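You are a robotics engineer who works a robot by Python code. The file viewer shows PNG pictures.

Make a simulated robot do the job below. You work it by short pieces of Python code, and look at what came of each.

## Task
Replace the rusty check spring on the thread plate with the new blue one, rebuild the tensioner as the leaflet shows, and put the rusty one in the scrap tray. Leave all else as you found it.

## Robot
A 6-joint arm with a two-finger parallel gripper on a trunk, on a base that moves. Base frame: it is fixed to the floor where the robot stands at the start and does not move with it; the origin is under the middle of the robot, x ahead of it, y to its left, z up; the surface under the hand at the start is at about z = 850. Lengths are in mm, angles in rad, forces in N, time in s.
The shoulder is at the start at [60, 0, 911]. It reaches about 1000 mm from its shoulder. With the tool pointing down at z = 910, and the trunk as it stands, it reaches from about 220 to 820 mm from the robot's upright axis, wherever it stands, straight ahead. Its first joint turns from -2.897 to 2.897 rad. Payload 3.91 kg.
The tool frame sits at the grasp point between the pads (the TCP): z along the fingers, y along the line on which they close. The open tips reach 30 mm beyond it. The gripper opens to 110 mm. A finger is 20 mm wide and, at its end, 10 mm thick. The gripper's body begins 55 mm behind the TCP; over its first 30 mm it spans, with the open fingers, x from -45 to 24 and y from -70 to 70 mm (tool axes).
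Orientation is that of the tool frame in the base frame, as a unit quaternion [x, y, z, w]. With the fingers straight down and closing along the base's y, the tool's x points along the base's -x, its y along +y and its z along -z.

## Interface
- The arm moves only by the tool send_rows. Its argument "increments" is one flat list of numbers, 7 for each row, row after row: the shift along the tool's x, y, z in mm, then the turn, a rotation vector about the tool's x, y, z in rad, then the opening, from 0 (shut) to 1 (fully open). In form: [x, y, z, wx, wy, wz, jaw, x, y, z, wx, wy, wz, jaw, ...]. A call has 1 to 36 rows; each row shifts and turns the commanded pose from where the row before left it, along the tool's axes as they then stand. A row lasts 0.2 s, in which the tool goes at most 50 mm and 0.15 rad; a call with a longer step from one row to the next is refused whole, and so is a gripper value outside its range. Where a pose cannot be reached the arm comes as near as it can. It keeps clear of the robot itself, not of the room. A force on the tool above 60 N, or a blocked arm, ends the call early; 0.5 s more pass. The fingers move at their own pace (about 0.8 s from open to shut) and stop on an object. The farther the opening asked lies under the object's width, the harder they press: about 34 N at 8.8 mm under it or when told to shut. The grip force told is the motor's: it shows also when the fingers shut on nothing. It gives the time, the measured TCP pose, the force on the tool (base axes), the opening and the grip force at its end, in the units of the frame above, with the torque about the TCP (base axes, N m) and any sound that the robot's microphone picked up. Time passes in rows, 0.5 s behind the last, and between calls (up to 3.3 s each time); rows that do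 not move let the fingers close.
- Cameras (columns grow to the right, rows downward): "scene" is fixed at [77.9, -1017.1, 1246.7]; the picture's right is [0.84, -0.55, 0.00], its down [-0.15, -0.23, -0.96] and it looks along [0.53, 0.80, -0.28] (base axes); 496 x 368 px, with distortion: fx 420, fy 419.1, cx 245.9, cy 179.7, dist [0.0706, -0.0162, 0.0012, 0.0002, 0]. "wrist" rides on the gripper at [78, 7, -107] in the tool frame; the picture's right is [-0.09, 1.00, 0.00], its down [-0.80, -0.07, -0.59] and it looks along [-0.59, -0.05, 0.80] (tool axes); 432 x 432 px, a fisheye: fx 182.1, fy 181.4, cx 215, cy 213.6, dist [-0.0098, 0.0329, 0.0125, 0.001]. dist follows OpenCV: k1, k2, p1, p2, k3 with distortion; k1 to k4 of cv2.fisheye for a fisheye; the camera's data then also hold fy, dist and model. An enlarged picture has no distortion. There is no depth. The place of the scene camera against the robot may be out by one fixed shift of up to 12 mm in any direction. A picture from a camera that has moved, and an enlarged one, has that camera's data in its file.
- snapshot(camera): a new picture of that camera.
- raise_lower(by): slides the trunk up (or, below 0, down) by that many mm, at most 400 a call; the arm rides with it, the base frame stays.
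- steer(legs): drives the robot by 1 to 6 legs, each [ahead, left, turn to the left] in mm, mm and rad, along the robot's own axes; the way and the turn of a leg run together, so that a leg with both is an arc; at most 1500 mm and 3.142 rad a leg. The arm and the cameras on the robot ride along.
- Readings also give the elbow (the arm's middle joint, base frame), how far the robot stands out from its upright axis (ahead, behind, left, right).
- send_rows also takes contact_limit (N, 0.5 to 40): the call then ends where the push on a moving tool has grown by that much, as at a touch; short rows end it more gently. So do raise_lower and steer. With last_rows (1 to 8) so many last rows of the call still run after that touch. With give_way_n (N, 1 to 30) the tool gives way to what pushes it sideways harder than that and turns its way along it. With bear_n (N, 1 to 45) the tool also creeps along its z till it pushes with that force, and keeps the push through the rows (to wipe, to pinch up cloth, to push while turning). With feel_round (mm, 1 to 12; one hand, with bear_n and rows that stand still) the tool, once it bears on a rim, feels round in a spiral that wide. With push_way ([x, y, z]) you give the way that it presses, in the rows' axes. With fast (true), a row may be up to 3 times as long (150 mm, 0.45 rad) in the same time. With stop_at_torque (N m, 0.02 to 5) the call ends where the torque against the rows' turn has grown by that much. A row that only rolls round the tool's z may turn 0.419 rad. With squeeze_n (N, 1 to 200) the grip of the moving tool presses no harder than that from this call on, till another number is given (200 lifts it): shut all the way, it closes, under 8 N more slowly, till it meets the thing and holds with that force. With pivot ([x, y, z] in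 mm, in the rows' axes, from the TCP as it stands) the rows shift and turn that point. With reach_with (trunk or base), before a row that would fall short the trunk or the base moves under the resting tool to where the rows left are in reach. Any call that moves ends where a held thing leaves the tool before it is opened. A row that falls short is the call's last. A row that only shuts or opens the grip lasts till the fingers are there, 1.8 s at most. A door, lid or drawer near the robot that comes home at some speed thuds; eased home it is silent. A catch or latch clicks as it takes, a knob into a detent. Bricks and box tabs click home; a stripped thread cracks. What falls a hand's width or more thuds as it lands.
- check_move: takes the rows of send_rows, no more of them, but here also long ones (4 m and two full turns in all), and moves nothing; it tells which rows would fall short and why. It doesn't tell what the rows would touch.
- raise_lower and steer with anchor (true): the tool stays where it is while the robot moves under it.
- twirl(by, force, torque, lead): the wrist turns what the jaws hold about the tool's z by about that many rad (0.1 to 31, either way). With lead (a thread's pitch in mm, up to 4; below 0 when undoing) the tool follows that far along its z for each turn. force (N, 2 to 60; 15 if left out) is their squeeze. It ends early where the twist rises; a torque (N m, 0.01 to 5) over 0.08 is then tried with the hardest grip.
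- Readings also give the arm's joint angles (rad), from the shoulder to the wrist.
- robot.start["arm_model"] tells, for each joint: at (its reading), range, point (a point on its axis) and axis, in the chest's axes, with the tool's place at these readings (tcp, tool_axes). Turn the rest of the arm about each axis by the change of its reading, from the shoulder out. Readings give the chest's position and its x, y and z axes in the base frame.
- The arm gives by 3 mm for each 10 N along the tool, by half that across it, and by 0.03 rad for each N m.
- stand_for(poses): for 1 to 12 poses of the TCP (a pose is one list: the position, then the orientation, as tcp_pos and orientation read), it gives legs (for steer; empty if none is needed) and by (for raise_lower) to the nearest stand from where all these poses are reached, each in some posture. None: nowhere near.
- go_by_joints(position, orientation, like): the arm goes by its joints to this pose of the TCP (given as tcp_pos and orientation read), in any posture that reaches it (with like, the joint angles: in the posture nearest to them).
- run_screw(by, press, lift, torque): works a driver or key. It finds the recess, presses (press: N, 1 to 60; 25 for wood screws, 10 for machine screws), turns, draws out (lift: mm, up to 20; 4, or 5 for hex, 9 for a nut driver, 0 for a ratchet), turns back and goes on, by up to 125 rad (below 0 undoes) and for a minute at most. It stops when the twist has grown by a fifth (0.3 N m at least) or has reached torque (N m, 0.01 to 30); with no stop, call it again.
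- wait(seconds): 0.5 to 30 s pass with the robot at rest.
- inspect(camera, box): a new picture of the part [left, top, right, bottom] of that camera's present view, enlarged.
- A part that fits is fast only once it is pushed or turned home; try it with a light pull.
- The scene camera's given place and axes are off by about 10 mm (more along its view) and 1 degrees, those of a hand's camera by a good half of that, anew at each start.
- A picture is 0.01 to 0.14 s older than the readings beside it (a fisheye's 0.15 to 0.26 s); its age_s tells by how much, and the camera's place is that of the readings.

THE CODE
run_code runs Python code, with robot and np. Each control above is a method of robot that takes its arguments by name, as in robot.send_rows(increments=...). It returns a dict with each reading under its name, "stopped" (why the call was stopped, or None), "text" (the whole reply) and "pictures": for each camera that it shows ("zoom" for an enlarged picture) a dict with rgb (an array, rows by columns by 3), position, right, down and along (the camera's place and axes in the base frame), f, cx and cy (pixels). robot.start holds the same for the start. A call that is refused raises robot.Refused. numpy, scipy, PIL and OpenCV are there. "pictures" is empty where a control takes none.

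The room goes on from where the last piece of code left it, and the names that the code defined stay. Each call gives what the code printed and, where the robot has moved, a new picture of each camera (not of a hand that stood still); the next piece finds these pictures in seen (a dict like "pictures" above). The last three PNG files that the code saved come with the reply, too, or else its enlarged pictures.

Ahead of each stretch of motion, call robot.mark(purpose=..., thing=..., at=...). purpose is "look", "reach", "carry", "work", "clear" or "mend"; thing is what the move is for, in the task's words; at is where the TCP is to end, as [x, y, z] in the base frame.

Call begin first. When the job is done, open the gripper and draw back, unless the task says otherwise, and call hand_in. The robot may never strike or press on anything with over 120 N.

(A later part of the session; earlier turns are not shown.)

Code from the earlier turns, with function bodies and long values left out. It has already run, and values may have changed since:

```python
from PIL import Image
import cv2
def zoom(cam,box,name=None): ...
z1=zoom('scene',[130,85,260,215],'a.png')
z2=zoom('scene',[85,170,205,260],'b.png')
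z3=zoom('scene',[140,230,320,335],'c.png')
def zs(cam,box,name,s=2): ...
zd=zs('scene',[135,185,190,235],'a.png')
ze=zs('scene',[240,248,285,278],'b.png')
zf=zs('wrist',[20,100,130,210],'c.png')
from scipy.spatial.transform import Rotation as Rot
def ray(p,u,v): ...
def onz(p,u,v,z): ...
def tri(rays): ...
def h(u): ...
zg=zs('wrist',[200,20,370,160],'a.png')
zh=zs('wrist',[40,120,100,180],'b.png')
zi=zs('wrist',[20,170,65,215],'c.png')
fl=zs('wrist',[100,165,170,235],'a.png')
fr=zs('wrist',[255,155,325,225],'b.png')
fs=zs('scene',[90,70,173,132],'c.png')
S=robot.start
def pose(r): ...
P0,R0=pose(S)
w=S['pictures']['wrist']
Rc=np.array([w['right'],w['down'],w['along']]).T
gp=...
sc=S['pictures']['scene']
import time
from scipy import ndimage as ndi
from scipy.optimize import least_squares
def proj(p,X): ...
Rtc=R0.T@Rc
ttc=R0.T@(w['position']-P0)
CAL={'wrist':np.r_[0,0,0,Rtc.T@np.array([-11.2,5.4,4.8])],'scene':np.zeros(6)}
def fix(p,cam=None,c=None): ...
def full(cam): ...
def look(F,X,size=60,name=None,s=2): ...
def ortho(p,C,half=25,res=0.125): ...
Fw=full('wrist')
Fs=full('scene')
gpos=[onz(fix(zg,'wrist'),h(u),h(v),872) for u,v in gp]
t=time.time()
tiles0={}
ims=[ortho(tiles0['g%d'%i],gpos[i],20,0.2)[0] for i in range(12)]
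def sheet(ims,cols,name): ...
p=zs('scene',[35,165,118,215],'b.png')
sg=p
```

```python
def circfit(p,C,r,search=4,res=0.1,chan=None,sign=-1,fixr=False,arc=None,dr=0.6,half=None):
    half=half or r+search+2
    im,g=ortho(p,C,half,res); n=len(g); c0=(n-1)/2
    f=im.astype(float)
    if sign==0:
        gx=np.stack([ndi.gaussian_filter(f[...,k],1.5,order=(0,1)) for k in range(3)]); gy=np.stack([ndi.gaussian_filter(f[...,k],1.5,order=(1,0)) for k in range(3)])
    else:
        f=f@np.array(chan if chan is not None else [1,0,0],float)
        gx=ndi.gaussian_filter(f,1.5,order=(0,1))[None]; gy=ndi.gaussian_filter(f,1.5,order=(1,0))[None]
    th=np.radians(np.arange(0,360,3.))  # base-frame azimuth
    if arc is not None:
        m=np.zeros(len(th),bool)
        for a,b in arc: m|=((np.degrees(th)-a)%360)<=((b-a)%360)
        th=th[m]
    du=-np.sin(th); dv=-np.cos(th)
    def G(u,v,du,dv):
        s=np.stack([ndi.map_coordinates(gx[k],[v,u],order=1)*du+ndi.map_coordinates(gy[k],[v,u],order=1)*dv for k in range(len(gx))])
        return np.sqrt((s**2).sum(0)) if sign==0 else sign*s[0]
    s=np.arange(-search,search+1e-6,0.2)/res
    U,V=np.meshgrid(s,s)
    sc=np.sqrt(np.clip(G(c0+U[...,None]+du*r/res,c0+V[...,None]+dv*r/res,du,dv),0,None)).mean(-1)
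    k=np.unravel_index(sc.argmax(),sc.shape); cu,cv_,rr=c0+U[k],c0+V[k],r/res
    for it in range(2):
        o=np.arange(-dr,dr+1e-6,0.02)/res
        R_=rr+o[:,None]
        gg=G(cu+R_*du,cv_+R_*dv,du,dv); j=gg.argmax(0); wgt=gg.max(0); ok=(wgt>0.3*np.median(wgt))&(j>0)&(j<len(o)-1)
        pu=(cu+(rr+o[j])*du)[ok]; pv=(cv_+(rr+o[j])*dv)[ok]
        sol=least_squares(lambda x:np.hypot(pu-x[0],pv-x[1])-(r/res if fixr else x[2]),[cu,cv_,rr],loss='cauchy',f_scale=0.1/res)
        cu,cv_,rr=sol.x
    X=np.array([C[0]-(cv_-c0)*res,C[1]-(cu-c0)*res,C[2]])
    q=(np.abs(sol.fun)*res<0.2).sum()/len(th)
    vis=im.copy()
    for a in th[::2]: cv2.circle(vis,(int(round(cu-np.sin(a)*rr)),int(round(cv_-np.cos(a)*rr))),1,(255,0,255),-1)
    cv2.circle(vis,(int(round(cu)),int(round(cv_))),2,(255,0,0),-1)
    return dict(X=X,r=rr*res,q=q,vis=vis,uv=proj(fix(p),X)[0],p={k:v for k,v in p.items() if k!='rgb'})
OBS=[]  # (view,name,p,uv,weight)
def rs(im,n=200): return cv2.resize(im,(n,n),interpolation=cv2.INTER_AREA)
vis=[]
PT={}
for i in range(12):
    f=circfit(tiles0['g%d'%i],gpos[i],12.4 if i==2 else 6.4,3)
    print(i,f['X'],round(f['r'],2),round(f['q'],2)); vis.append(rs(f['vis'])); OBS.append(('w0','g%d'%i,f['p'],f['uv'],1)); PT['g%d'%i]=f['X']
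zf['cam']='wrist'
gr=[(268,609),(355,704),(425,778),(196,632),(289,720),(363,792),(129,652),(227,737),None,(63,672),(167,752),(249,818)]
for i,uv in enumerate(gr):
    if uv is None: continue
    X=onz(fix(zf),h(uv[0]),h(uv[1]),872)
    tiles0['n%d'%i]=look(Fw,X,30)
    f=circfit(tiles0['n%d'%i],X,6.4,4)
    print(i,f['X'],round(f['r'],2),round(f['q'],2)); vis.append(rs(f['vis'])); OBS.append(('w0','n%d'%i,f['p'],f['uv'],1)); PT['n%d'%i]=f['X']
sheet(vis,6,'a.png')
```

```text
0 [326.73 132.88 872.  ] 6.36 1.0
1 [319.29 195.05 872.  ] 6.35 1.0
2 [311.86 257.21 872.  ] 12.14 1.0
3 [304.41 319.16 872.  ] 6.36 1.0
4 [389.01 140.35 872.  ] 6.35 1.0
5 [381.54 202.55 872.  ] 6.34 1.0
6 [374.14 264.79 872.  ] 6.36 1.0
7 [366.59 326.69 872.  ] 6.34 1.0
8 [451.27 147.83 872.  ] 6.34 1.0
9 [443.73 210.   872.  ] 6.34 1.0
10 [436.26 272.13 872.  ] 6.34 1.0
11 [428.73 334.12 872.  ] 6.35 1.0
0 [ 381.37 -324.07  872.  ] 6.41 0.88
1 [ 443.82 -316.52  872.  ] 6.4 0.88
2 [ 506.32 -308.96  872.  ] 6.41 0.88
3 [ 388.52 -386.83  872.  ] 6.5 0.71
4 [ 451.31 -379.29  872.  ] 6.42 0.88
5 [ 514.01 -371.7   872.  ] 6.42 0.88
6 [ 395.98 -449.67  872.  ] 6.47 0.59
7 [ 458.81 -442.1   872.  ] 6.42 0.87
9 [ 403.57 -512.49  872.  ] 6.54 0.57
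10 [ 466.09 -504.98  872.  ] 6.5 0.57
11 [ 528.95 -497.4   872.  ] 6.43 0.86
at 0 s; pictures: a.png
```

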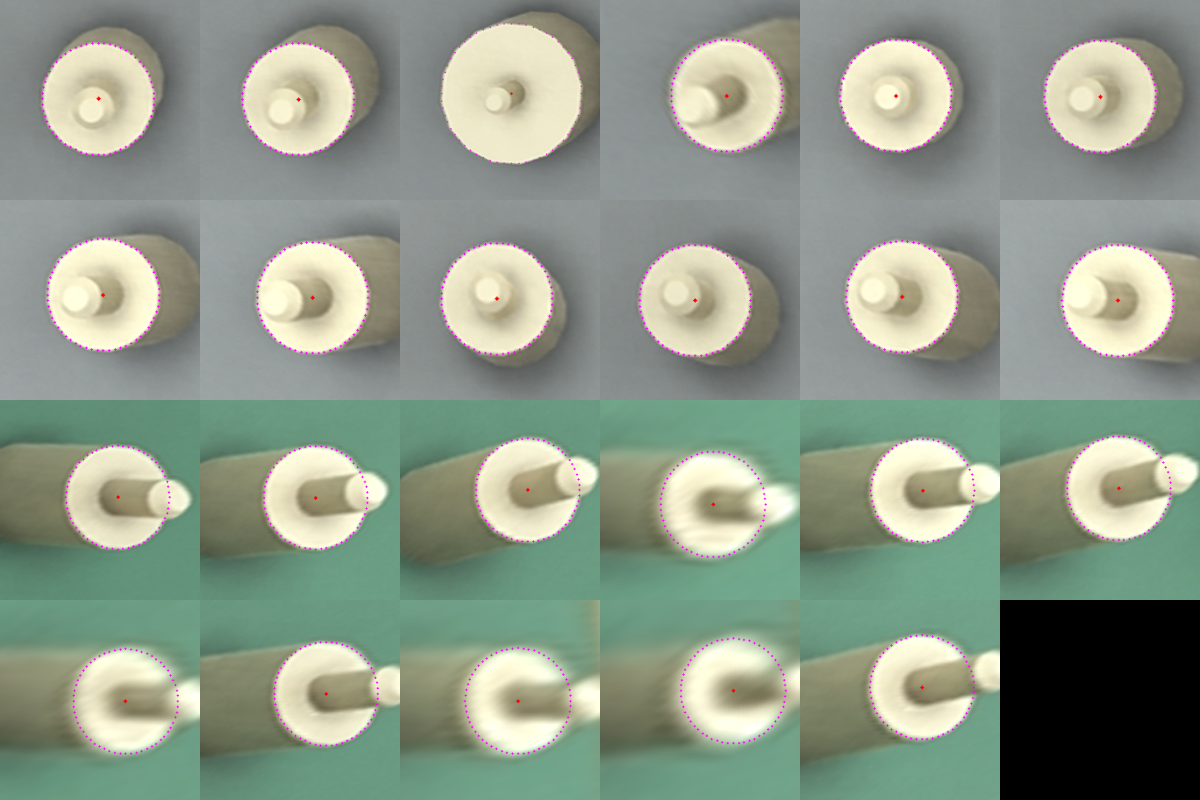

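```python
vis=[]
zh['cam']='wrist'; zd['cam']='scene'; ze['cam']='scene'; zi['cam']='wrist'; z3['cam']='scene'; z2['cam']='scene'
X=onz(fix(zh),h(440),h(518),962); f=circfit(zh,X,16,3,sign=0,dr=1.2); print('knob',f['X'],f['r'],f['q']); vis.append(rs(f['vis'])); OBS.append(('w0','knob',f['p'],f['uv'],1)); PT['knob']=f['X']
scn={'n0':(83,129),'n1':(159,101),'n2':(228,78),'n3':(135,162),'n4':(213,133),'n5':(283,106),'n6':(194,201),'n7':(274,168),'n8':(344,138),'n9':(262,246),'n10':(342,207),'n11':(414,175)}
SP={k:onz(z3,u,v,872) for k,(u,v) in scn.items()}
for k,(u,v) in {'g0':(495,484),'g1':(389,415),'g2':(292,350),'g3':(201,290),'g5':(663,363),'g6':(559,302),'g7':(462,247),'g9':(920,314),'g10':(810,257),'g11':(707,204)}.items(): SP[k]=onz(sg,h(u),h(v),872)
stiles={}
for k,X in SP.items():
    stiles[k]=look(Fs,X,50)
    f=circfit(stiles[k],X,6.4,4,dr=1.0); print(k,f['X'],round(f['r'],2),round(f['q'],2)); vis.append(rs(f['vis'])); OBS.append(('s',k,f['p'],f['uv'],1))
sheet(vis,6,'a.png')
```

```text
knob [ 428.16 -164.96  962.  ] 15.672341913835334 0.26666666666666666
n0 [ 360.79 -320.57  872.  ] 6.58 0.88
n1 [ 423.94 -312.66  872.  ] 6.58 0.87
n2 [ 486.75 -304.83  872.  ] 6.57 0.86
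n3 [ 369.55 -385.63  872.  ] 6.58 0.88
n4 [ 432.62 -377.46  872.  ] 6.55 0.86
n5 [ 495.45 -369.43  872.  ] 6.55 0.87
n6 [ 378.32 -450.32  872.  ] 6.56 0.88
n7 [ 441.2  -442.09  872.  ] 6.54 0.88
n8 [ 503.91 -433.99  872.  ] 6.49 0.77
n9 [ 387.05 -514.7   872.  ] 6.54 0.88
n10 [ 449.88 -506.42  872.  ] 6.52 0.88
n11 [ 512.39 -498.34  872.  ] 6.52 0.88
g0 [295.51 160.86 872.  ] 6.67 0.68
g1 [286.4  227.29 872.  ] 6.7 0.66
g2 [281.81 298.94 872.  ] 6.47 0.21
g3 [268.26 362.05 872.  ] 6.87 0.52
g5 [350.6  234.48 872.  ] 6.71 0.58
g6 [341.72 301.35 872.  ] 6.7 0.62
g7 [332.75 368.34 872.  ] 6.79 0.48
g9 [414.57 240.89 872.  ] 6.71 0.53
g10 [405.81 307.74 872.  ] 6.73 0.57
g11 [396.85 375.27 872.  ] 6.81 0.48
at 0 s; pictures: a.png
```

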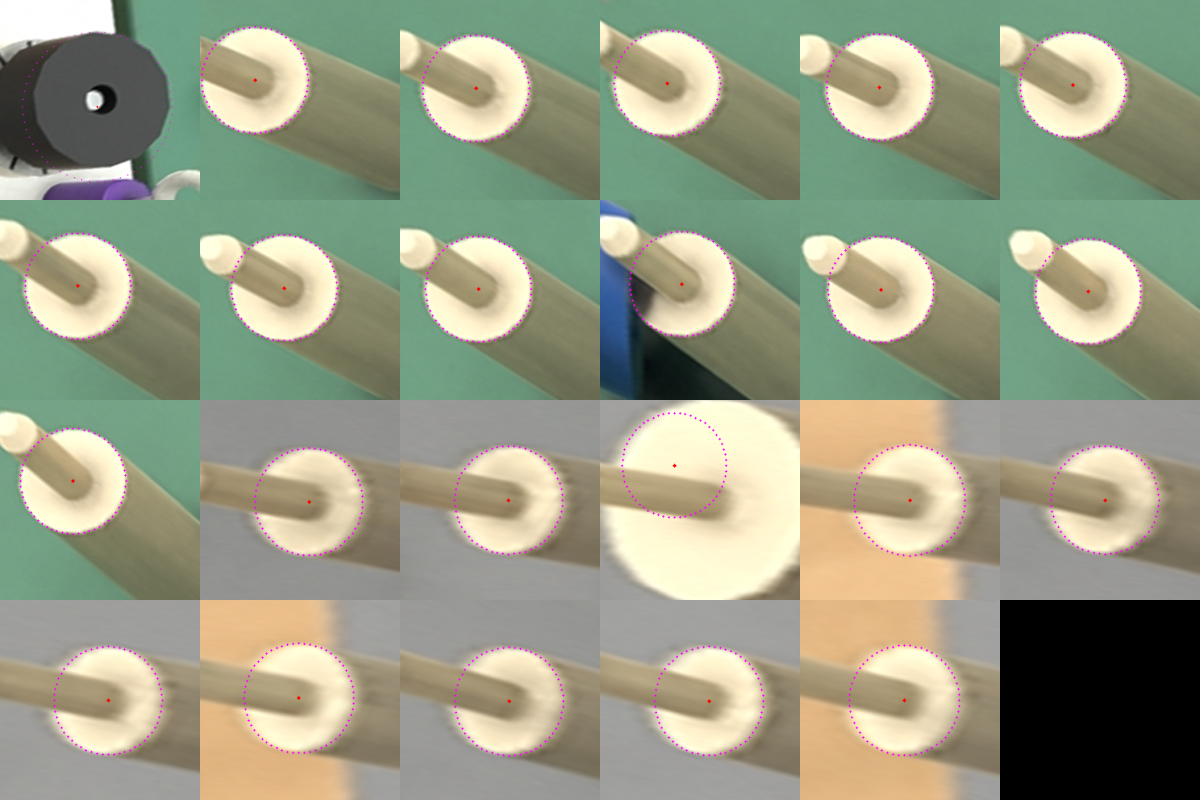

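```python
OBS=[o for o in OBS if not((o[0]=='w0' and o[1] in('knob','n3','n6','n9','n10','g3')) or (o[0]=='s' and o[1]=='g2'))]
f=circfit(zh,np.array([428,-164.9,962]),14,2,sign=0,dr=0.8); print(f['X'],f['r'],f['q']); OBS.append(('w0','knob',f['p'],f['uv'],1)); v1=f['vis']
X=onz(zd,h(462),h(121),962); f=circfit(zd,X,14.3,2,sign=0,dr=1.0); print(f['X'],f['r'],f['q']); OBS.append(('s','knob',f['p'],f['uv'],1)); 
sheet([rs(v1,400),rs(f['vis'],400)],2,'a.png')
RD=np.diag([-1.,1,-1])
def Ryaw(deg): return Rot.from_euler('z',deg,degrees=True).as_matrix()@RD
ST={'r':S,'jaw':1.0,'P':P0.copy(),'R':R0.copy()}   # P,R: commanded pose as I track it
def show(r):
    P,R=pose(r)
    print('t',r['time_s'],'tcp',P,'rot(deg)',np.degrees(Rot.from_matrix(R@RD.T).as_rotvec()),'F',r['contact_force'],'T',r['torque'],'w',r['grip_width'],'gf',r['grasp_force'],'stopped',r['stopped'])
def rows_from(poses,P,R):
    out=[]
    for Pn,Rn,j in poses:
        out+=list(R.T@(Pn-P))+list(Rot.from_matrix(R.T@Rn).as_rotvec())+[float(np.clip(j,0,1))]
        P,R=Pn,Rn
    return [float(x) for x in out]
def send(poses,verbose=False,**kw):
    inc=rows_from(poses,ST['P'],ST['R'])
    r=robot.send_rows(increments=inc,**kw)
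    ST['r']=r; ST['jaw']=poses[-1][2]
    if r['stopped']: ST['P'],ST['R']=pose(r); print(r['text'])
    else: ST['P'],ST['R']=np.array(poses[-1][0],float),poses[-1][1]
    if verbose: print(r['text'])
    show(r); return r
def path(wps,R1=None,jaw=None,v=36,blend=15,nmin=2,jaw_at=(0,1),rot_at=(0,1),P=None,R=None,j0=None):
    P=ST['P'] if P is None else P; R=ST['R'] if R is None else R; j0=ST['jaw'] if j0 is None else j0
    R1=R if R1 is None else R1; j1=j0 if jaw is None else jaw/110.
    pts=[np.array(P,float)]+[np.array(x,float) for x in wps]
    dense=[pts[0]]
    for i in range(1,len(pts)-1):
        a,b,c=pts[i-1],pts[i],pts[i+1]
        l=min(blend,np.linalg.norm(a-b)*0.5,np.linalg.norm(c-b)*0.5)
        s=b+(a-b)/np.linalg.norm(a-b)*l; e=b+(c-b)/np.linalg.norm(c-b)*l
        for t in np.linspace(0,1,9): dense.append((1-t)**2*s+2*t*(1-t)*b+t*t*e)
    dense.append(pts[-1]); dense=np.array(dense)
    L=np.r_[0,np.cumsum(np.linalg.norm(np.diff(dense,axis=0),axis=1))]
    rv=Rot.from_matrix(R1@R.T).as_rotvec()
    n=int(max(nmin,np.ceil(1.5*L[-1]/v),np.ceil(1.5*np.linalg.norm(rv)/0.13/(rot_at[1]-rot_at[0]))))
    out=[]
    for k in range(1,n+1):
        t=k/n; s=3*t*t-2*t**3
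        X=np.array([np.interp(s*L[-1],L,dense[:,i]) for i in range(3)])
        sr=np.clip((s-rot_at[0])/(rot_at[1]-rot_at[0]),0,1); sj=np.clip((s-jaw_at[0])/(jaw_at[1]-jaw_at[0]),0,1)
        out.append((X,Rot.from_rotvec(rv*sr).as_matrix()@R,j0+(j1-j0)*sj))
    return out
robot.mark(purpose='reach',thing='black knob of the main tensioner',at=[427,-165,1015])
r=send(path([[428,-165,1050],[428,-165,1015]],Ryaw(6.85),jaw=55,blend=30,jaw_at=(0,0.7)),verbose=True)
```

```text
[ 429.7 -165.9  962. ] 14.143382576571472 0.775
[ 404.27 -176.67  962.  ] 14.849752081660398 0.35833333333333334
time_s: 3.0
tcp_pos: [427.6, -167.0, 1014.5]
orientation: [-0.056, 0.998, -0.001, 0.002]
contact_force: [-0.6, -0.1, 0.6]
torque: [-0.01, 0.02, 0.03]
grip_width: 55.0
grasp_force: 0.0
joint angles: [0.262, 0.241, 0.0, 1.532, 0.0, 1.365, -0.375]
elbow: [111.9, -13.3, 1342.1]
joints allow a turn about the tool's z of: [3.316, -2.618]
trunk travel left (down, up): [-326.0, 214.0]
robot x, y, heading: [1.2, 3.3, -0.001]
stands out: [487.0, 280.0, 280.0, 280.0]
chest position: [0.2, -0.2, 910.9]
chest axes: [[1.0, 0.0, -0.0005], [0.0, 1.0, 0.0003], [0.0005, -0.0003, 1.0]]
t 3.0 tcp [ 427.6 -167.  1014.5] rot(deg) [-0.11 -0.23  6.42] F [-0.6, -0.1, 0.6] T [-0.01, 0.02, 0.03] w 55.0 gf 0.0 stopped None
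at 3 s; pictures: scene, wrist, a.png
```

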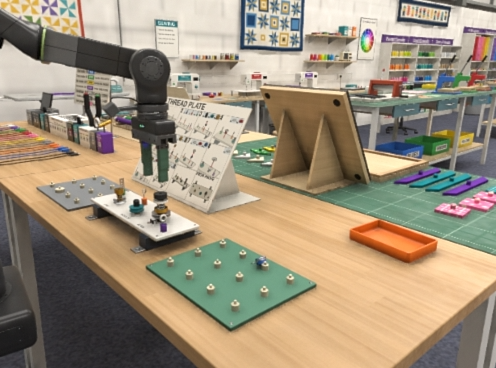

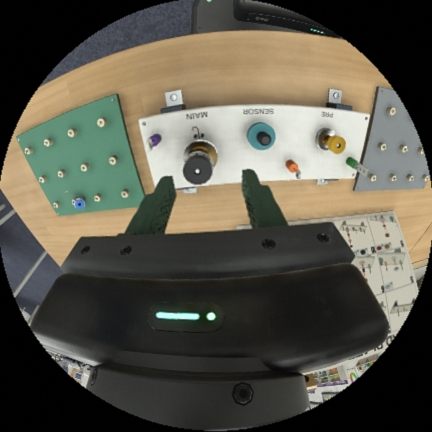

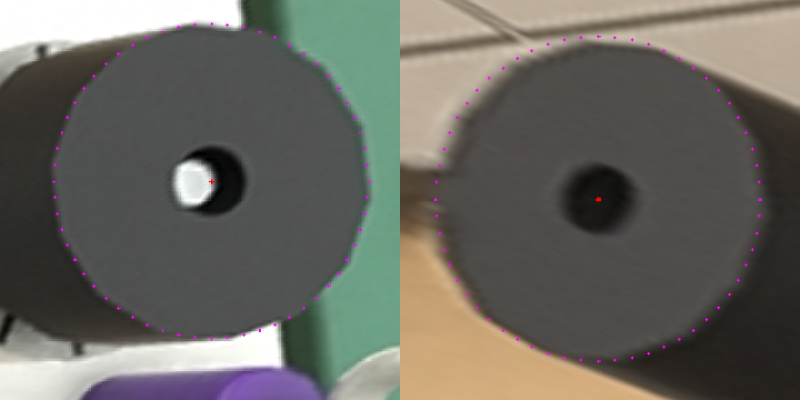

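```python
Fw=full('wrist');Fs=full('scene')
P1,R1=pose(r)
print(R1.T@(Fw['position']-P1), ttc)
Rc1=np.array([Fw['right'],Fw['down'],Fw['along']]).T
print(np.degrees(Rot.from_matrix((R1.T@Rc1)@Rtc.T).as_rotvec()))
vis=[]
for k in ['g0','g1','g2','g4','g5','g6','g8','g9','g10','n0','n1','n2','n3','n4','n5','n6','n7','n9','n10','n11']:
    p=look(Fw,PT[k],36)
    f=circfit(p,PT[k],12.1 if k=='g2' else 6.35,9)
    print(k,f['X'],f['X']-PT[k],round(f['r'],2),round(f['q'],2)); vis.append(rs(f['vis']))
    if f['q']>0.7: OBS.append(('w1',k,f['p'],f['uv'],1))
pk=look(Fw,[429,-166,950],70,'b.png')
f=circfit(pk,np.array([429.7,-165.9,962]),14,5,sign=0,dr=0.8); print(f['X'],f['r'],f['q']); vis.append(rs(f['vis'])); OBS.append(('w1','knob',f['p'],f['uv'],1))
sheet(vis,6,'a.png')
ps=look(Fs,[404,-176,965],70,'c.png')
```

```text
[  76.33    7.19 -107.31] [  76.9     6.25 -106.65]
[ 0.09  0.12 -0.2 ]
g0 [329.01 123.24 872.  ] [ 2.27 -9.63  0.  ] 6.28 0.87
g1 [324.47 188.93 872.  ] [ 5.18 -6.12  0.  ] 6.47 0.35
g2 [320.86 266.21 872.  ] [9. 9. 0.] 12.1 0.0
g4 [390.49 130.78 872.  ] [ 1.47 -9.57  0.  ] 6.25 0.88
g5 [382.53 193.   872.  ] [ 0.99 -9.55  0.  ] 6.53 0.1
g6 [369.85 272.17 872.  ] [-4.29  7.37  0.  ] 6.4 0.39
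g8 [451.8  138.03 872.  ] [ 0.54 -9.8   0.  ] 6.25 0.88
g9 [442.38 204.51 872.  ] [-1.35 -5.48  0.  ] 6.29 0.31
g10 [441.48 265.34 872.  ] [ 5.22 -6.79  0.  ] 6.31 0.21
n0 [ 383.07 -327.07  872.  ] [ 1.7 -3.   0. ] 6.34 1.0
n1 [ 445.05 -319.67  872.  ] [ 1.23 -3.14  0.  ] 6.33 1.0
n2 [ 507.12 -312.21  872.  ] [ 0.8  -3.25  0.  ] 6.35 0.96
n3 [ 390.48 -389.46  872.  ] [ 1.96 -2.63  0.  ] 6.36 0.92
n4 [ 452.65 -381.96  872.  ] [ 1.34 -2.67  0.  ] 6.4 0.91
n5 [ 514.81 -374.47  872.  ] [ 0.81 -2.77  0.  ] 6.37 0.89
n6 [ 398.01 -451.9   872.  ] [ 2.03 -2.23  0.  ] 6.39 0.88
n7 [ 460.23 -444.44  872.  ] [ 1.42 -2.34  0.  ] 6.39 0.88
n9 [ 405.34 -514.61  872.  ] [ 1.77 -2.11  0.  ] 6.45 0.81
n10 [ 467.75 -507.16  872.  ] [ 1.66 -2.18  0.  ] 6.39 0.88
n11 [ 529.97 -499.62  872.  ] [ 1.02 -2.23  0.  ] 6.4 0.88
[ 428.05 -163.92  962.  ] 14.343245578693896 0.24166666666666667
at 3 s; pictures: b.png, a.png, c.png
```

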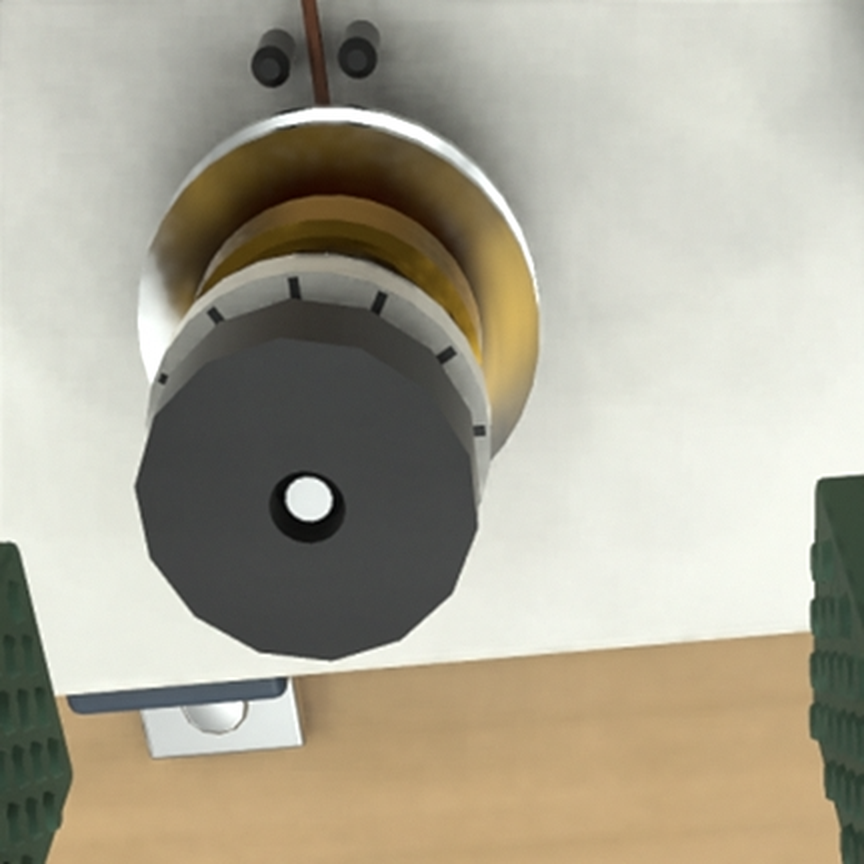

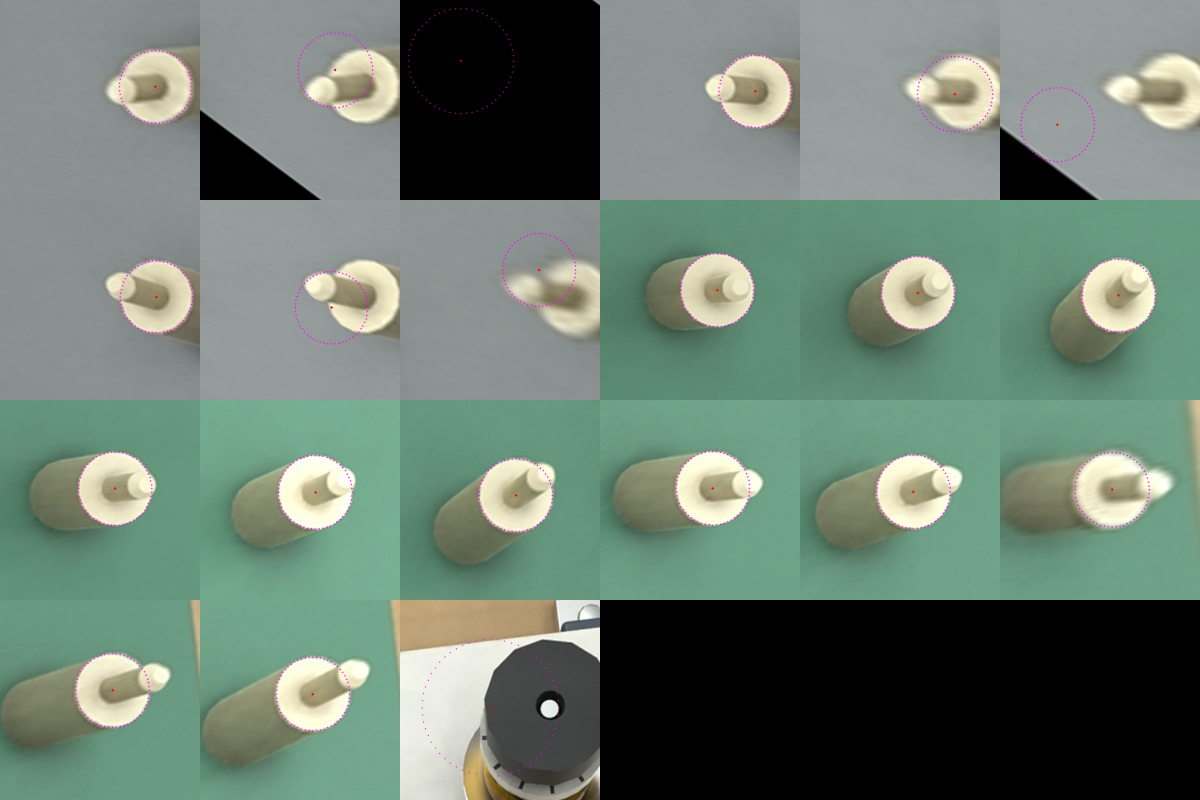

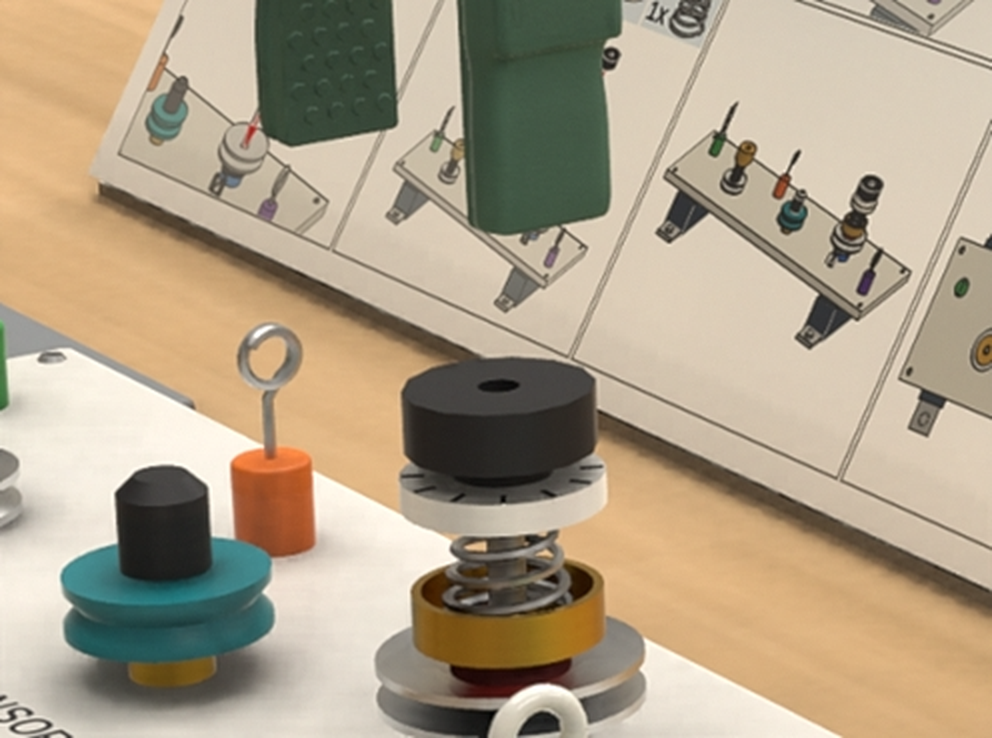

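```python
OBS=[o for o in OBS if not(o[0]=='w1' and o[1]=='knob')]
X=onz(fix(pk),h(307),h(506),962)
f=circfit(pk,X,14,2,sign=0,dr=0.8); print(f['X'],f['r'],f['q']); OBS.append(('w1','knob',f['p'],f['uv'],1))
f=circfit(pk,X,3.1,2,sign=0,dr=0.5); print(f['X'],f['r'],f['q'])
fl1=zoom('wrist',[140,160,200,220]); fr1=zoom('wrist',[220,155,280,215])
for p in (fl,fr,fl1,fr1): p['cam']='wrist'
def crop(p,u,v,hw=20,s=10,gain=1.0):
    # crop about (u,v), with ticks every 5 px
    u=int(round(u));v=int(round(v))
    im=np.pad(p['rgb'],((hw,hw),(hw,hw),(0,0)))[v:v+2*hw+1,u:u+2*hw+1]
    im=np.clip(im.astype(float)*gain,0,255).astype(np.uint8)
    im=cv2.resize(im,None,fx=s,fy=s,interpolation=cv2.INTER_CUBIC)
    c=int((hw+0.5)*s); cv2.drawMarker(im,(c,c),(255,0,0),cv2.MARKER_CROSS,14,1)
    cv2.putText(im,'%d,%d'%(u,v),(3,14),cv2.FONT_HERSHEY_SIMPLEX,0.5,(255,0,0),1)
    return im
sheet([cv2.resize(np.clip(p['rgb']*1.6,0,255).astype(np.uint8),None,fx=1.5,fy=1.5,interpolation=cv2.INTER_CUBIC) for p in (fl1,fr1)],2,'a.png')
```

```text
[ 428.57 -176.49  962.  ] 13.701076038753127 0.5916666666666667
[ 428.61 -176.5   962.  ] 3.0444559836214093 0.7
at 3 s; pictures: a.png
```

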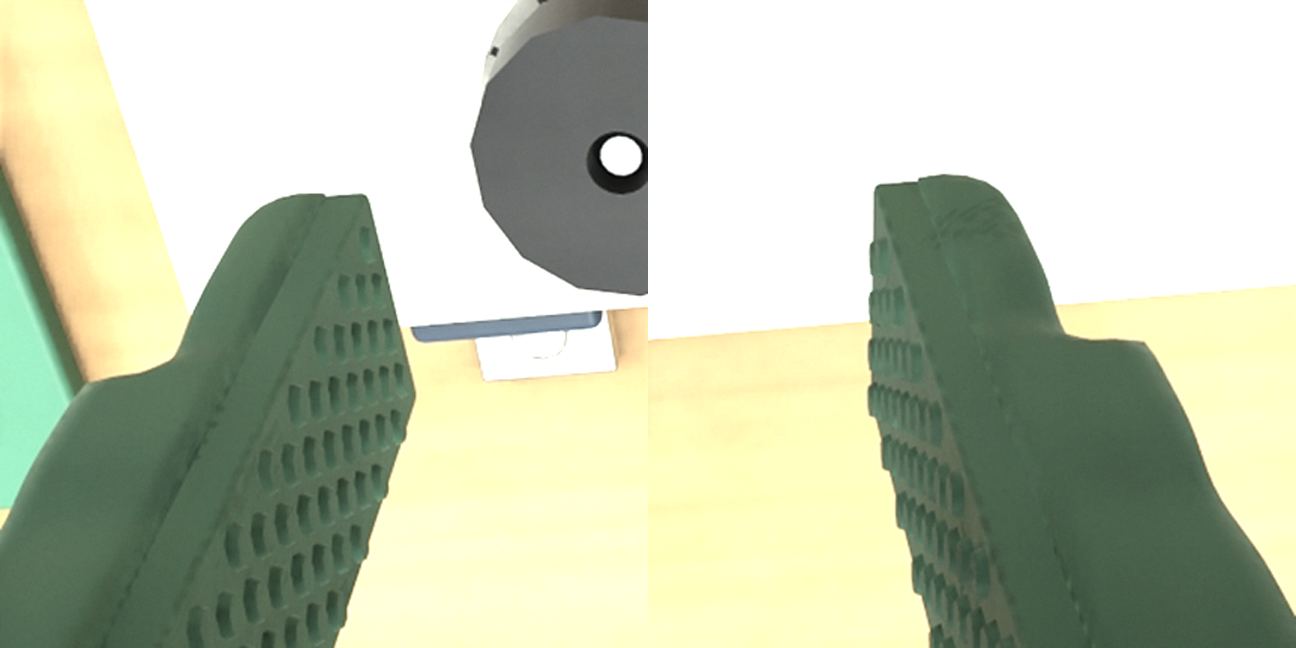

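```python
cs=[(fl,h(557),h(237)),(fl,h(628),h(434)),(fr,h(221),h(242)),(fr,h(193),h(453)),(fl1,367/1.5,195/1.5),(fl1,416/1.5,396/1.5),(fr1,227/1.5,186/1.5),(fr1,224/1.5,400/1.5)]
sheet([crop(p,u,v,14,10,1.5) for p,u,v in cs],4,'a.png')
print([(p['f'],p['cx'],p['cy']) for p in (fl1,fr1)])
fs['cam']='scene'
sheet([crop(p,u,v,14,10,1.8) for p,u,v in [(fs,h(358),h(612)),(fs,h(435),h(606)),(ps,h(290),h(146)),(ps,h(397),h(126))]],4,'b.png')
```

```text
[(1172.1, 528.4, 383.5), (1200.4, -33.2, 421.4)]
at 3 s; pictures: a.png, b.png
```

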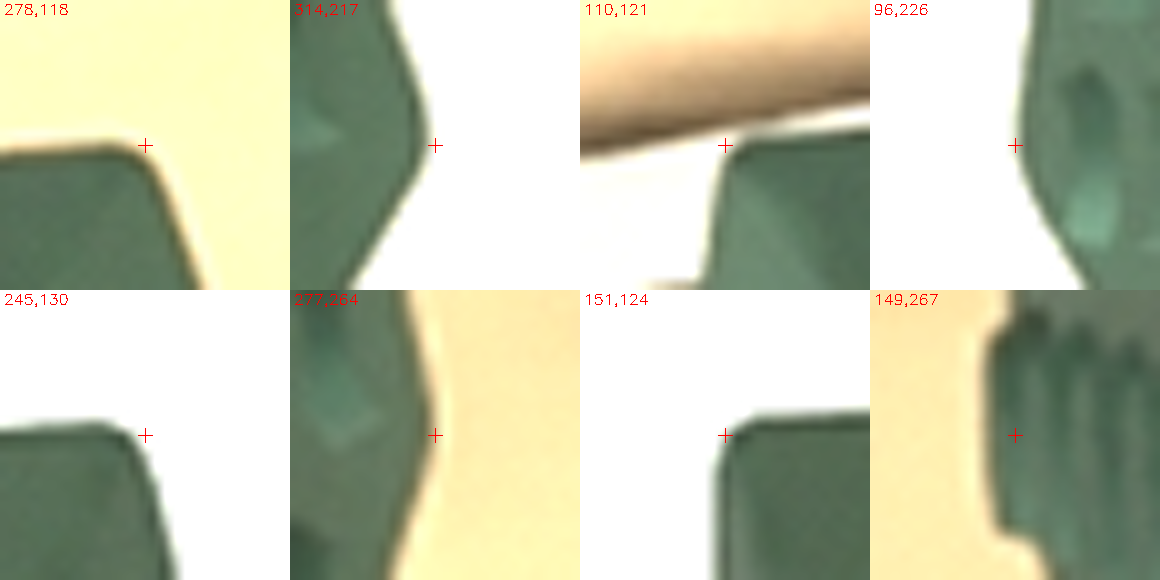

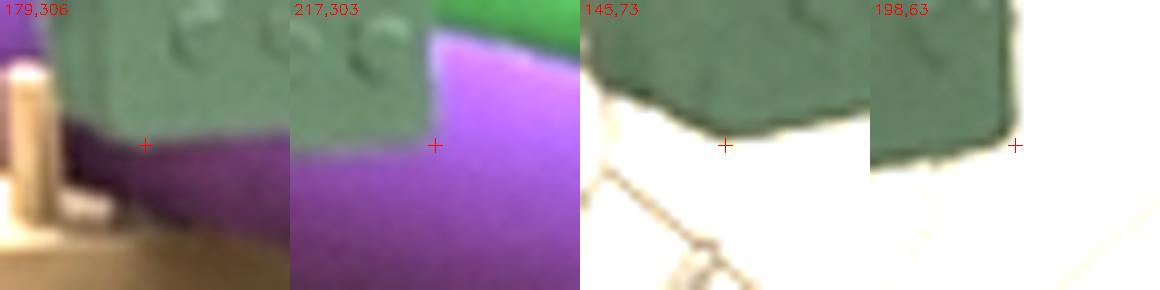

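```python
def cdir(p,uv):
    d=np.array([(uv[0]-p['cx'])/p['f'],(uv[1]-p['cy'])/p['f'],1.]); return d/np.linalg.norm(d)
def camof(p):
    R=np.array([p['right'],p['down'],p['along']]).T; u,_,vt=np.linalg.svd(R); return np.array(p['position'],float),u@vt
VIEWS={'w0':dict(tcp=pose(S),cam=camof(fl),w=109.8),'w1':dict(tcp=pose(r),cam=camof(fl1),w=55.0)}
FING=[('w0','w',fl,(278.1,117.5),1,-1),('w0','w',fl,(313.9,217.2),-1,-1),('w0','w',fr,(110.1,120.2),1,1),('w0','w',fr,(96.0,227.2),-1,1),
      ('w1','w',fl1,(244.5,128.5),1,-1),('w1','w',fl1,(277.4,263.3),-1,-1),('w1','w',fr1,(150.5,122.2),1,1),
      ('w0','s',fs,(176.3,306.2),1,1),('w0','s',fs,(217,302.8),-1,1),('w1','s',ps,(144,72.6),1,1),('w1','s',ps,(198.2,62.6),-1,1)]
SC0=camof(Fs)
def rv(x): return Rot.from_rotvec(x).as_matrix()
def lg(R): return Rot.from_matrix(R).as_rotvec()
def grid(kind,i,x):
    o=x[0:3] if kind=='g' else x[3:6]; c,s=np.cos(o[2]),np.sin(o[2])
    a,b=(i//4,i%4) if kind=='g' else (i%3,-(i//3))
    return np.array([o[0]+x[6]*(a*c-b*s),o[1]+x[6]*(a*s+b*c),x[7]])
FREE={'knob':np.array([428,-176,955.])}
def BA(verbose=True):
    global M
    vn=list(VIEWS); fn=list(FREE)
    x0=np.r_[326,133,0.12,382,-326,0.12,63,870, 10,0.8, np.zeros(18), np.zeros(6*len(vn)), np.concatenate([FREE[k] for k in fn])]
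    x0[13:16]=[-11,5,5]
    def unpack(x):
        m=dict(x=x,Rtc=rv(x[10:13])@Rtc,ttc=ttc+x[13:16],Rn=rv(x[16:19])@Rtc,tn=ttc+x[19:22],sc=(SC0[0]+x[25:28],rv(x[22:25])@SC0[1]))
        m['T']={k:(VIEWS[k]['tcp'][0]+x[28+6*i+3:28+6*i+6],rv(x[28+6*i:28+6*i+3])@VIEWS[k]['tcp'][1]) for i,k in enumerate(vn)}
        m['pt']={k:x[28+6*len(vn)+3*i:28+6*len(vn)+3*i+3] for i,k in enumerate(fn)}
        for kind in 'gn':
            for i in range(12): m['pt'][kind+str(i)]=grid(kind,i,x)
        m['C']={k:(P+R@m['ttc'],R@m['Rtc']) for k,(P,R) in m['T'].items()}; m['C']['s']=m['sc']
        return m
    D=[cdir(o[2],o[3]) for o in OBS]; DF=[cdir(o[2],o[3]) for o in FING]
    def res(x,split=False):
        m=unpack(x); a=[];b=[];c=[]
        for o,d in zip(OBS,D):
            P,R=m['C'][o[0]]; q=R.T@(m['pt'][o[1]]-P); a.append((q/np.linalg.norm(q)-d)/2e-4*o[4])
        for o,d in zip(FING,DF):
            P,R=m['T'][o[0]]; X=P+R@np.array([o[4]*x[8],o[5]*(VIEWS[o[0]]['w']/2+x[9]),30])
            P,R=m['C'][o[0] if o[1]=='w' else 's']; q=R.T@(X-P); b.append((q/np.linalg.norm(q)-d)/(6e-4 if o[1]=='w' else 2e-4))
        for k in vn:
            P,R=m['T'][k]; V=VIEWS[k]
            c.append(np.r_[(P-V['tcp'][0])/0.5,lg(R@V['tcp'][1].T)/0.002,(P+R@m['tn']-V['cam'][0])/0.5,lg(R@m['Rn']@V['cam'][1].T)/0.002])
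        if split: return a,b,c
        return np.r_[np.ravel(a),np.ravel(b),np.ravel(c),(x[9]-0.8)/0.5]
    s=least_squares(res,x0,loss='soft_l1',f_scale=2,x_scale='jac')
    M=unpack(s.x); a,b,c=res(s.x,True)
    if verbose:
        print('grid',s.x[:8],np.degrees(s.x[[2,5]]),'finger',s.x[8:10]); print('ttc',M['ttc'],'rot',np.degrees(s.x[10:13]),'nominal',M['tn']); print('scene',s.x[25:28],np.degrees(s.x[22:25]))
        for k in vn+['s']: 
            e=[np.linalg.norm(v) for v,o in zip(a,OBS) if o[0]==k]; print(k,len(e),'rms',round(np.sqrt(np.mean(np.square(e))),2),'max',round(max(e),2))
        print('fing',np.linalg.norm(b,axis=1)); print(np.array(c))
        for k in fn: print(k,M['pt'][k])
        for k in vn: print(k,M['T'][k][0],np.degrees(lg(M['T'][k][1]@RD.T)))
BA()
```

```text
grid [ 323.77  132.74    0.13  383.33 -331.37    0.13   64.03  867.52] [7.33 7.28] finger [9.65 0.91]
ttc [  67.04   10.51 -104.58] rot [-0.29  0.03 -0.51] nominal [  76.63    6.62 -107.  ]
scene [ 8.11  2.45 -5.15] [-0.47 -0.72 -0.99]
w0 19 rms 0.58 max 1.69
w1 15 rms 0.8 max 1.55
s 22 rms 0.37 max 0.65
fing [0.8  1.52 0.27 0.26 0.89 0.98 0.62 1.33 0.22 0.44 1.05]
[[ 0.2  -1.16 -0.73 -0.93 -0.56 -0.38  0.52  0.1  -0.22 -0.58  0.02 -0.04]
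 [-0.21  1.25  0.73 -0.59  0.34  1.48 -0.51 -0.16  0.22  0.58  0.04  0.04]]
knob [ 432.17 -177.87  952.6 ]
w0 [ 463.     78.22 1099.93] [-0.11  0.05  0.07]
w1 [ 427.49 -166.38 1014.87] [-0.18 -0.19  6.59]
at 3 s; pictures: none, as the robot has not moved
```

```python
def setcal():
    CAL['scene']=np.r_[lg(SC0[1].T@M['sc'][1]),SC0[1].T@(M['sc'][0]-SC0[0])]
    CAL['wrist']=np.r_[lg(M['Rn'].T@M['Rtc']),M['Rn'].T@(M['ttc']-M['tn'])]
setcal()
STUD=M['pt']['knob'][:2].copy()
def elev(p,C,z0,z1,half=30,res=0.08,gain=1.0,ticks=True):
    # picture on the upright plane through C that faces the camera
    q=fix(p); d=np.array([C[0],C[1]])-q['position'][:2]; d/=np.linalg.norm(d); e=np.array([d[1],-d[0],0])
    s=np.arange(-half,half,res); z=np.arange(z1,z0,-res)
    X=np.array([C[0],C[1],0])+s[None,:,None]*e+z[:,None,None]*np.array([0,0,1.])
    uv=proj(q,X.reshape(-1,3)).reshape(len(z),len(s),2).astype(np.float32)
    im=cv2.remap(p['rgb'],uv[...,0],uv[...,1],cv2.INTER_CUBIC); im=np.clip(im*gain,0,255).astype(np.uint8)
    if ticks:
        for zz in range(int(np.ceil(z0)),int(z1)+1):
            y=int(round((z1-zz)/res)); l=18 if zz%5==0 else 7
            cv2.line(im,(0,y),(l,y),(255,0,0),1); cv2.line(im,(len(s)-l,y),(len(s),y),(255,0,0),1)
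            cv2.circle(im,(int(round(half/res)),y),1 if zz%5 else 2,(0,255,0),-1)
            if zz%5==0: cv2.putText(im,str(zz),(20,y+4),cv2.FONT_HERSHEY_SIMPLEX,0.45,(255,0,0),1)
        for ss in range(-int(half),int(half)+1):
            x=int(round((ss+half)/res)); cv2.line(im,(x,0),(x,18 if ss%5==0 else 7),(255,0,0),1)
    return im
pst=look(Fs,[*STUD,925],60)
Image.fromarray(elev(pst,STUD,880,962,36)).save('a.png')
q=fix(pst); d=np.r_[STUD,925]-q['position']; print('elev',np.degrees(np.arctan2(d[2],np.hypot(*d[:2]))),'az',np.degrees(np.arctan2(d[1],d[0])))
def orthog(p,C,half=25,res=0.0625,step=5,gain=1.):
    im,g=ortho(p,C,half,res); n=len(g); im=np.clip(im*gain,0,255).astype(np.uint8)
    for a in np.arange(-(half//step)*step,half+.01,step):
        for b in np.arange(-(half//step)*step,half+.01,step):
            cv2.circle(im,(int(round((n-1)/2+a/res)),int(round((n-1)/2+b/res))),3 if a==0 and b==0 else 1,(255,0,0),-1)
    return im
Image.fromarray(orthog(pk,np.r_[STUD,952.6],20,0.05)).save('b.png')
pw=look(Fw,[420,-170,895],150)
Image.fromarray(orthog(pw,np.r_[STUD,890],90,0.2,10)).save('c.png')
```

```text
elev -19.26796923188844 az 67.52641120695118
at 3 s; pictures: a.png, b.png, c.png
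```

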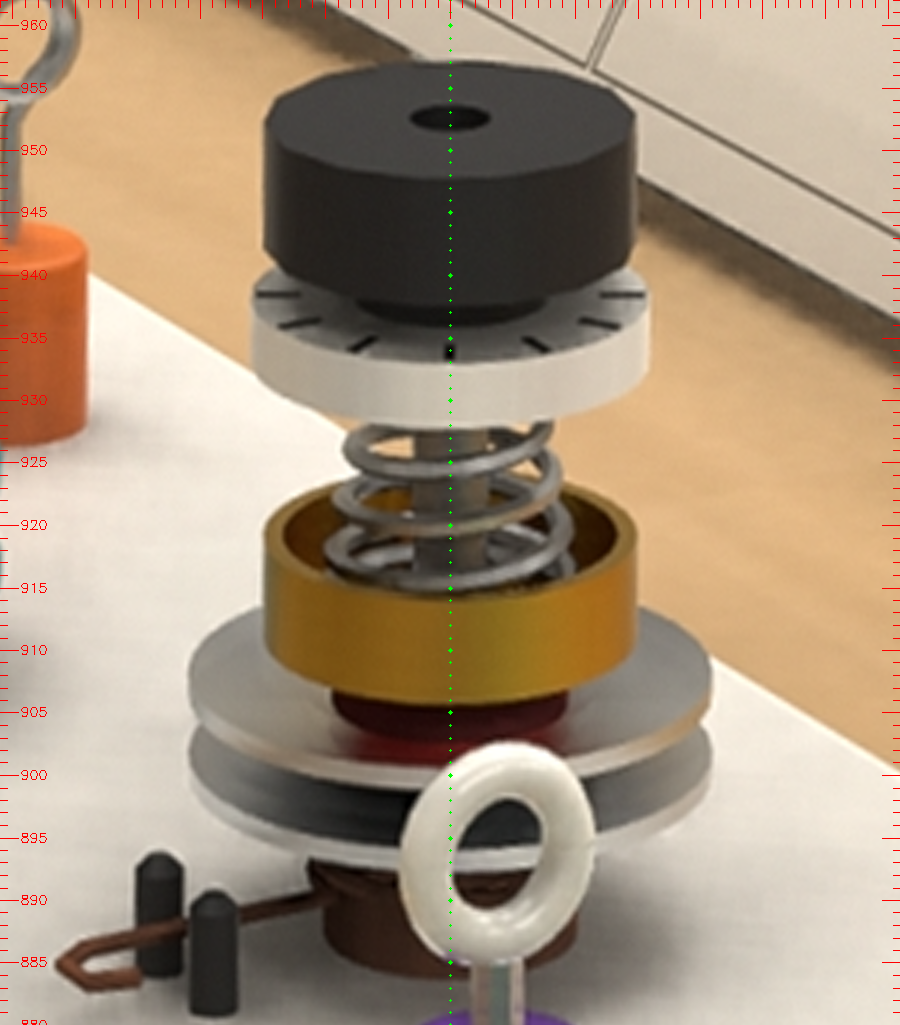

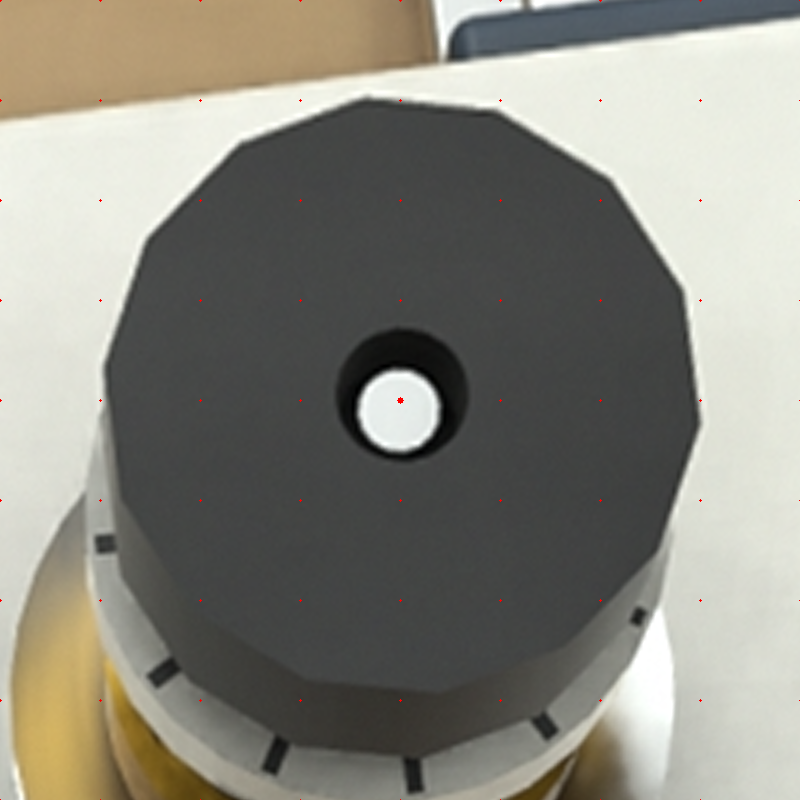

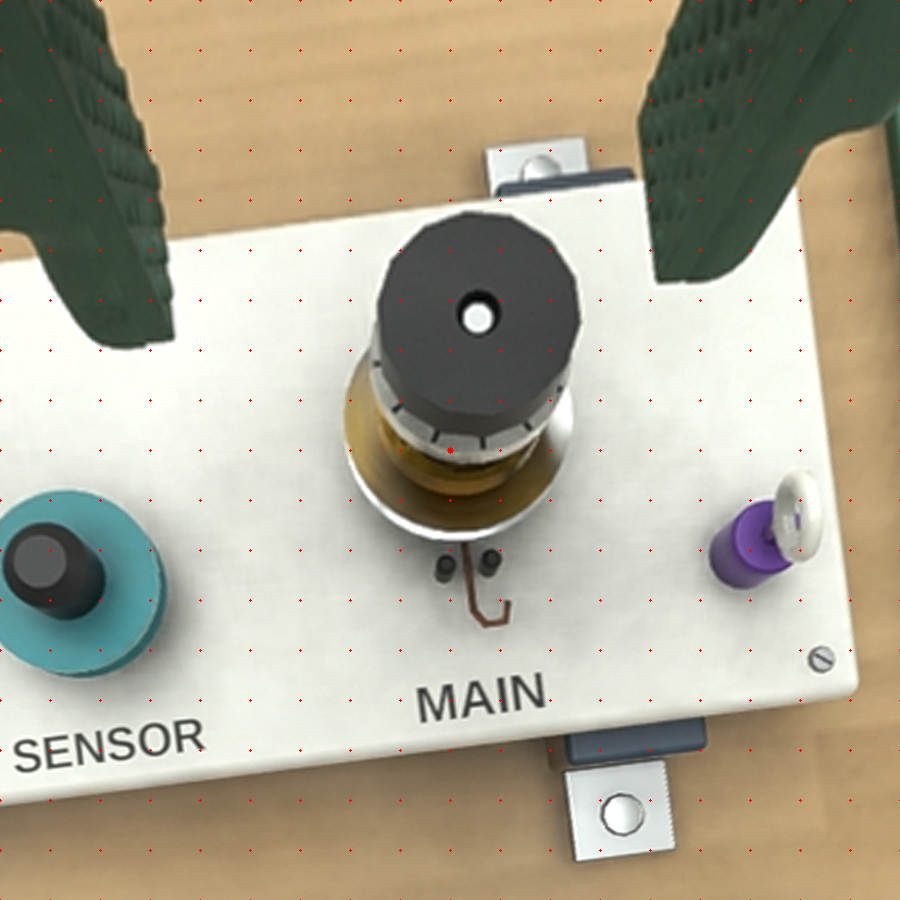

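```python
YAW=7.0
def toolpose(F):
    P,R=camof(fix(F)); Rt=R@M['Rtc'].T; return P-Rt@M['ttc'],Rt
def sense(tag=''):
    global Fw,Fs
    Fw=full('wrist'); P,R=toolpose(Fw); ST['T']=(P,R)
    print(tag,'cam-tool',P,np.degrees(lg(R@RD.T)),'| minus cmd',P-ST['P'],np.degrees(lg(R@ST['R'].T)))
    return P,R
BUSY={'n8'}
def loc(names=None,add=True,nmax=6):
    # true tool pose from the free pegs seen by the wrist camera
    P,R=sense(); q=fix(Fw)
    if names is None:
        c=[]
        for k,X in M['pt'].items():
            if k in BUSY or k in FREE or k=='g2': continue
            u,v=proj(q,X)[0]
            if np.hypot(u-215,v-214)>192: continue
            t=R.T@(X-P); o=M['ttc']; d=t-o; e=o+d*(30-o[2])/d[2]
            if v>228-(u-215)*0.07: continue
            if e[0]<26 and abs(e[1])<ST['r']['grip_width']/2+22+max(0,10-e[0])*0.8: continue
            c.append((np.linalg.norm(X-q['position']),k))
        c.sort(); names=[k for _,k in c if k[0]=='n'][:nmax]+[k for _,k in c if k[0]=='g'][:nmax if P[1]>0 else 3]
    ob=[]
    for k in names:
        f=circfit(look(Fw,M['pt'][k],44),M['pt'][k],6.45,3)
        if f['q']>0.7: ob.append((k,f))
    C0,RC0=camof(q); D=[cdir(f['p'],f['uv']) for k,f in ob]
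    def res(x):
        Rt=rv(x[:3])@R; Pt=P+x[3:]; C=Pt+Rt@M['ttc']; RC=Rt@M['Rtc']; e=[]
        for (k,f),d in zip(ob,D):
            v=RC.T@(M['pt'][k]-C); e.append((v/np.linalg.norm(v)-d)/2e-4)
        return np.r_[np.ravel(e),x[:3]/0.002,x[3:]/0.6]
    s=least_squares(res,np.zeros(6),loss='soft_l1',f_scale=2,x_scale=[.001]*3+[.3]*3)
    Pt,Rt=P+s.x[3:],rv(s.x[:3])@R; ST['T']=(Pt,Rt); ST['corr']=s.x
    print('loc',[k for k,f in ob],'rms %.2f'%np.sqrt(np.mean(s.fun[:-6]**2)*3) if ob else '','true',Pt,np.degrees(lg(Rt@RD.T)),'corr',s.x[3:],np.degrees(s.x[:3]))
    if add and len(ob)>2:
        n='w%d'%len(VIEWS); VIEWS[n]=dict(tcp=pose(ST['r']),cam=camof(Fw),w=ST['r']['grip_width'])
        for k,f in ob: OBS.append((n,k,f['p'],f['uv'],1))
    return Pt,Rt
ST['T']=M['T']['w1']
def rebase():
    # from here on, plan as if the commanded pose were the measured one
    ST['P'],ST['R']=ST['T'][0].copy(),ST['T'][1].copy()
rebase()
robot.mark(purpose='reach',thing='black knob of the main tensioner',at=[432.2,-177.9,971.5])
r=send(path([[*STUD,995],[*STUD,971.5]],Ryaw(YAW),jaw=42,v=14,blend=10,jaw_at=(0.3,1)))
loc()
p=look(Fs,[*STUD,945],60,'a.png')
p=look(Fw,[*STUD,952],80,'b.png')
```

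```text
t 4.9 tcp [ 432.7 -177.5  971.1] rot(deg) [0.23 0.11 6.88] F [0.8, 0.3, 0.1] T [0.02, 0.02, 0.0] w 42.2 gf 0.0 stopped None
 cam-tool [ 431.54 -177.87  971.34] [0.08 0.11 7.02] | minus cmd [-0.62  0.   -0.16] [0.08 0.12 0.02]
loc ['n0', 'n1', 'n2', 'n3', 'n4', 'n5'] rms 0.73 true [ 432.65 -176.65  971.29] [0.15 0.13 7.  ] corr [ 1.1   1.22 -0.05] [ 0.07  0.02 -0.02]
at 5 s; pictures: scene, wrist, a.png, b.png
```

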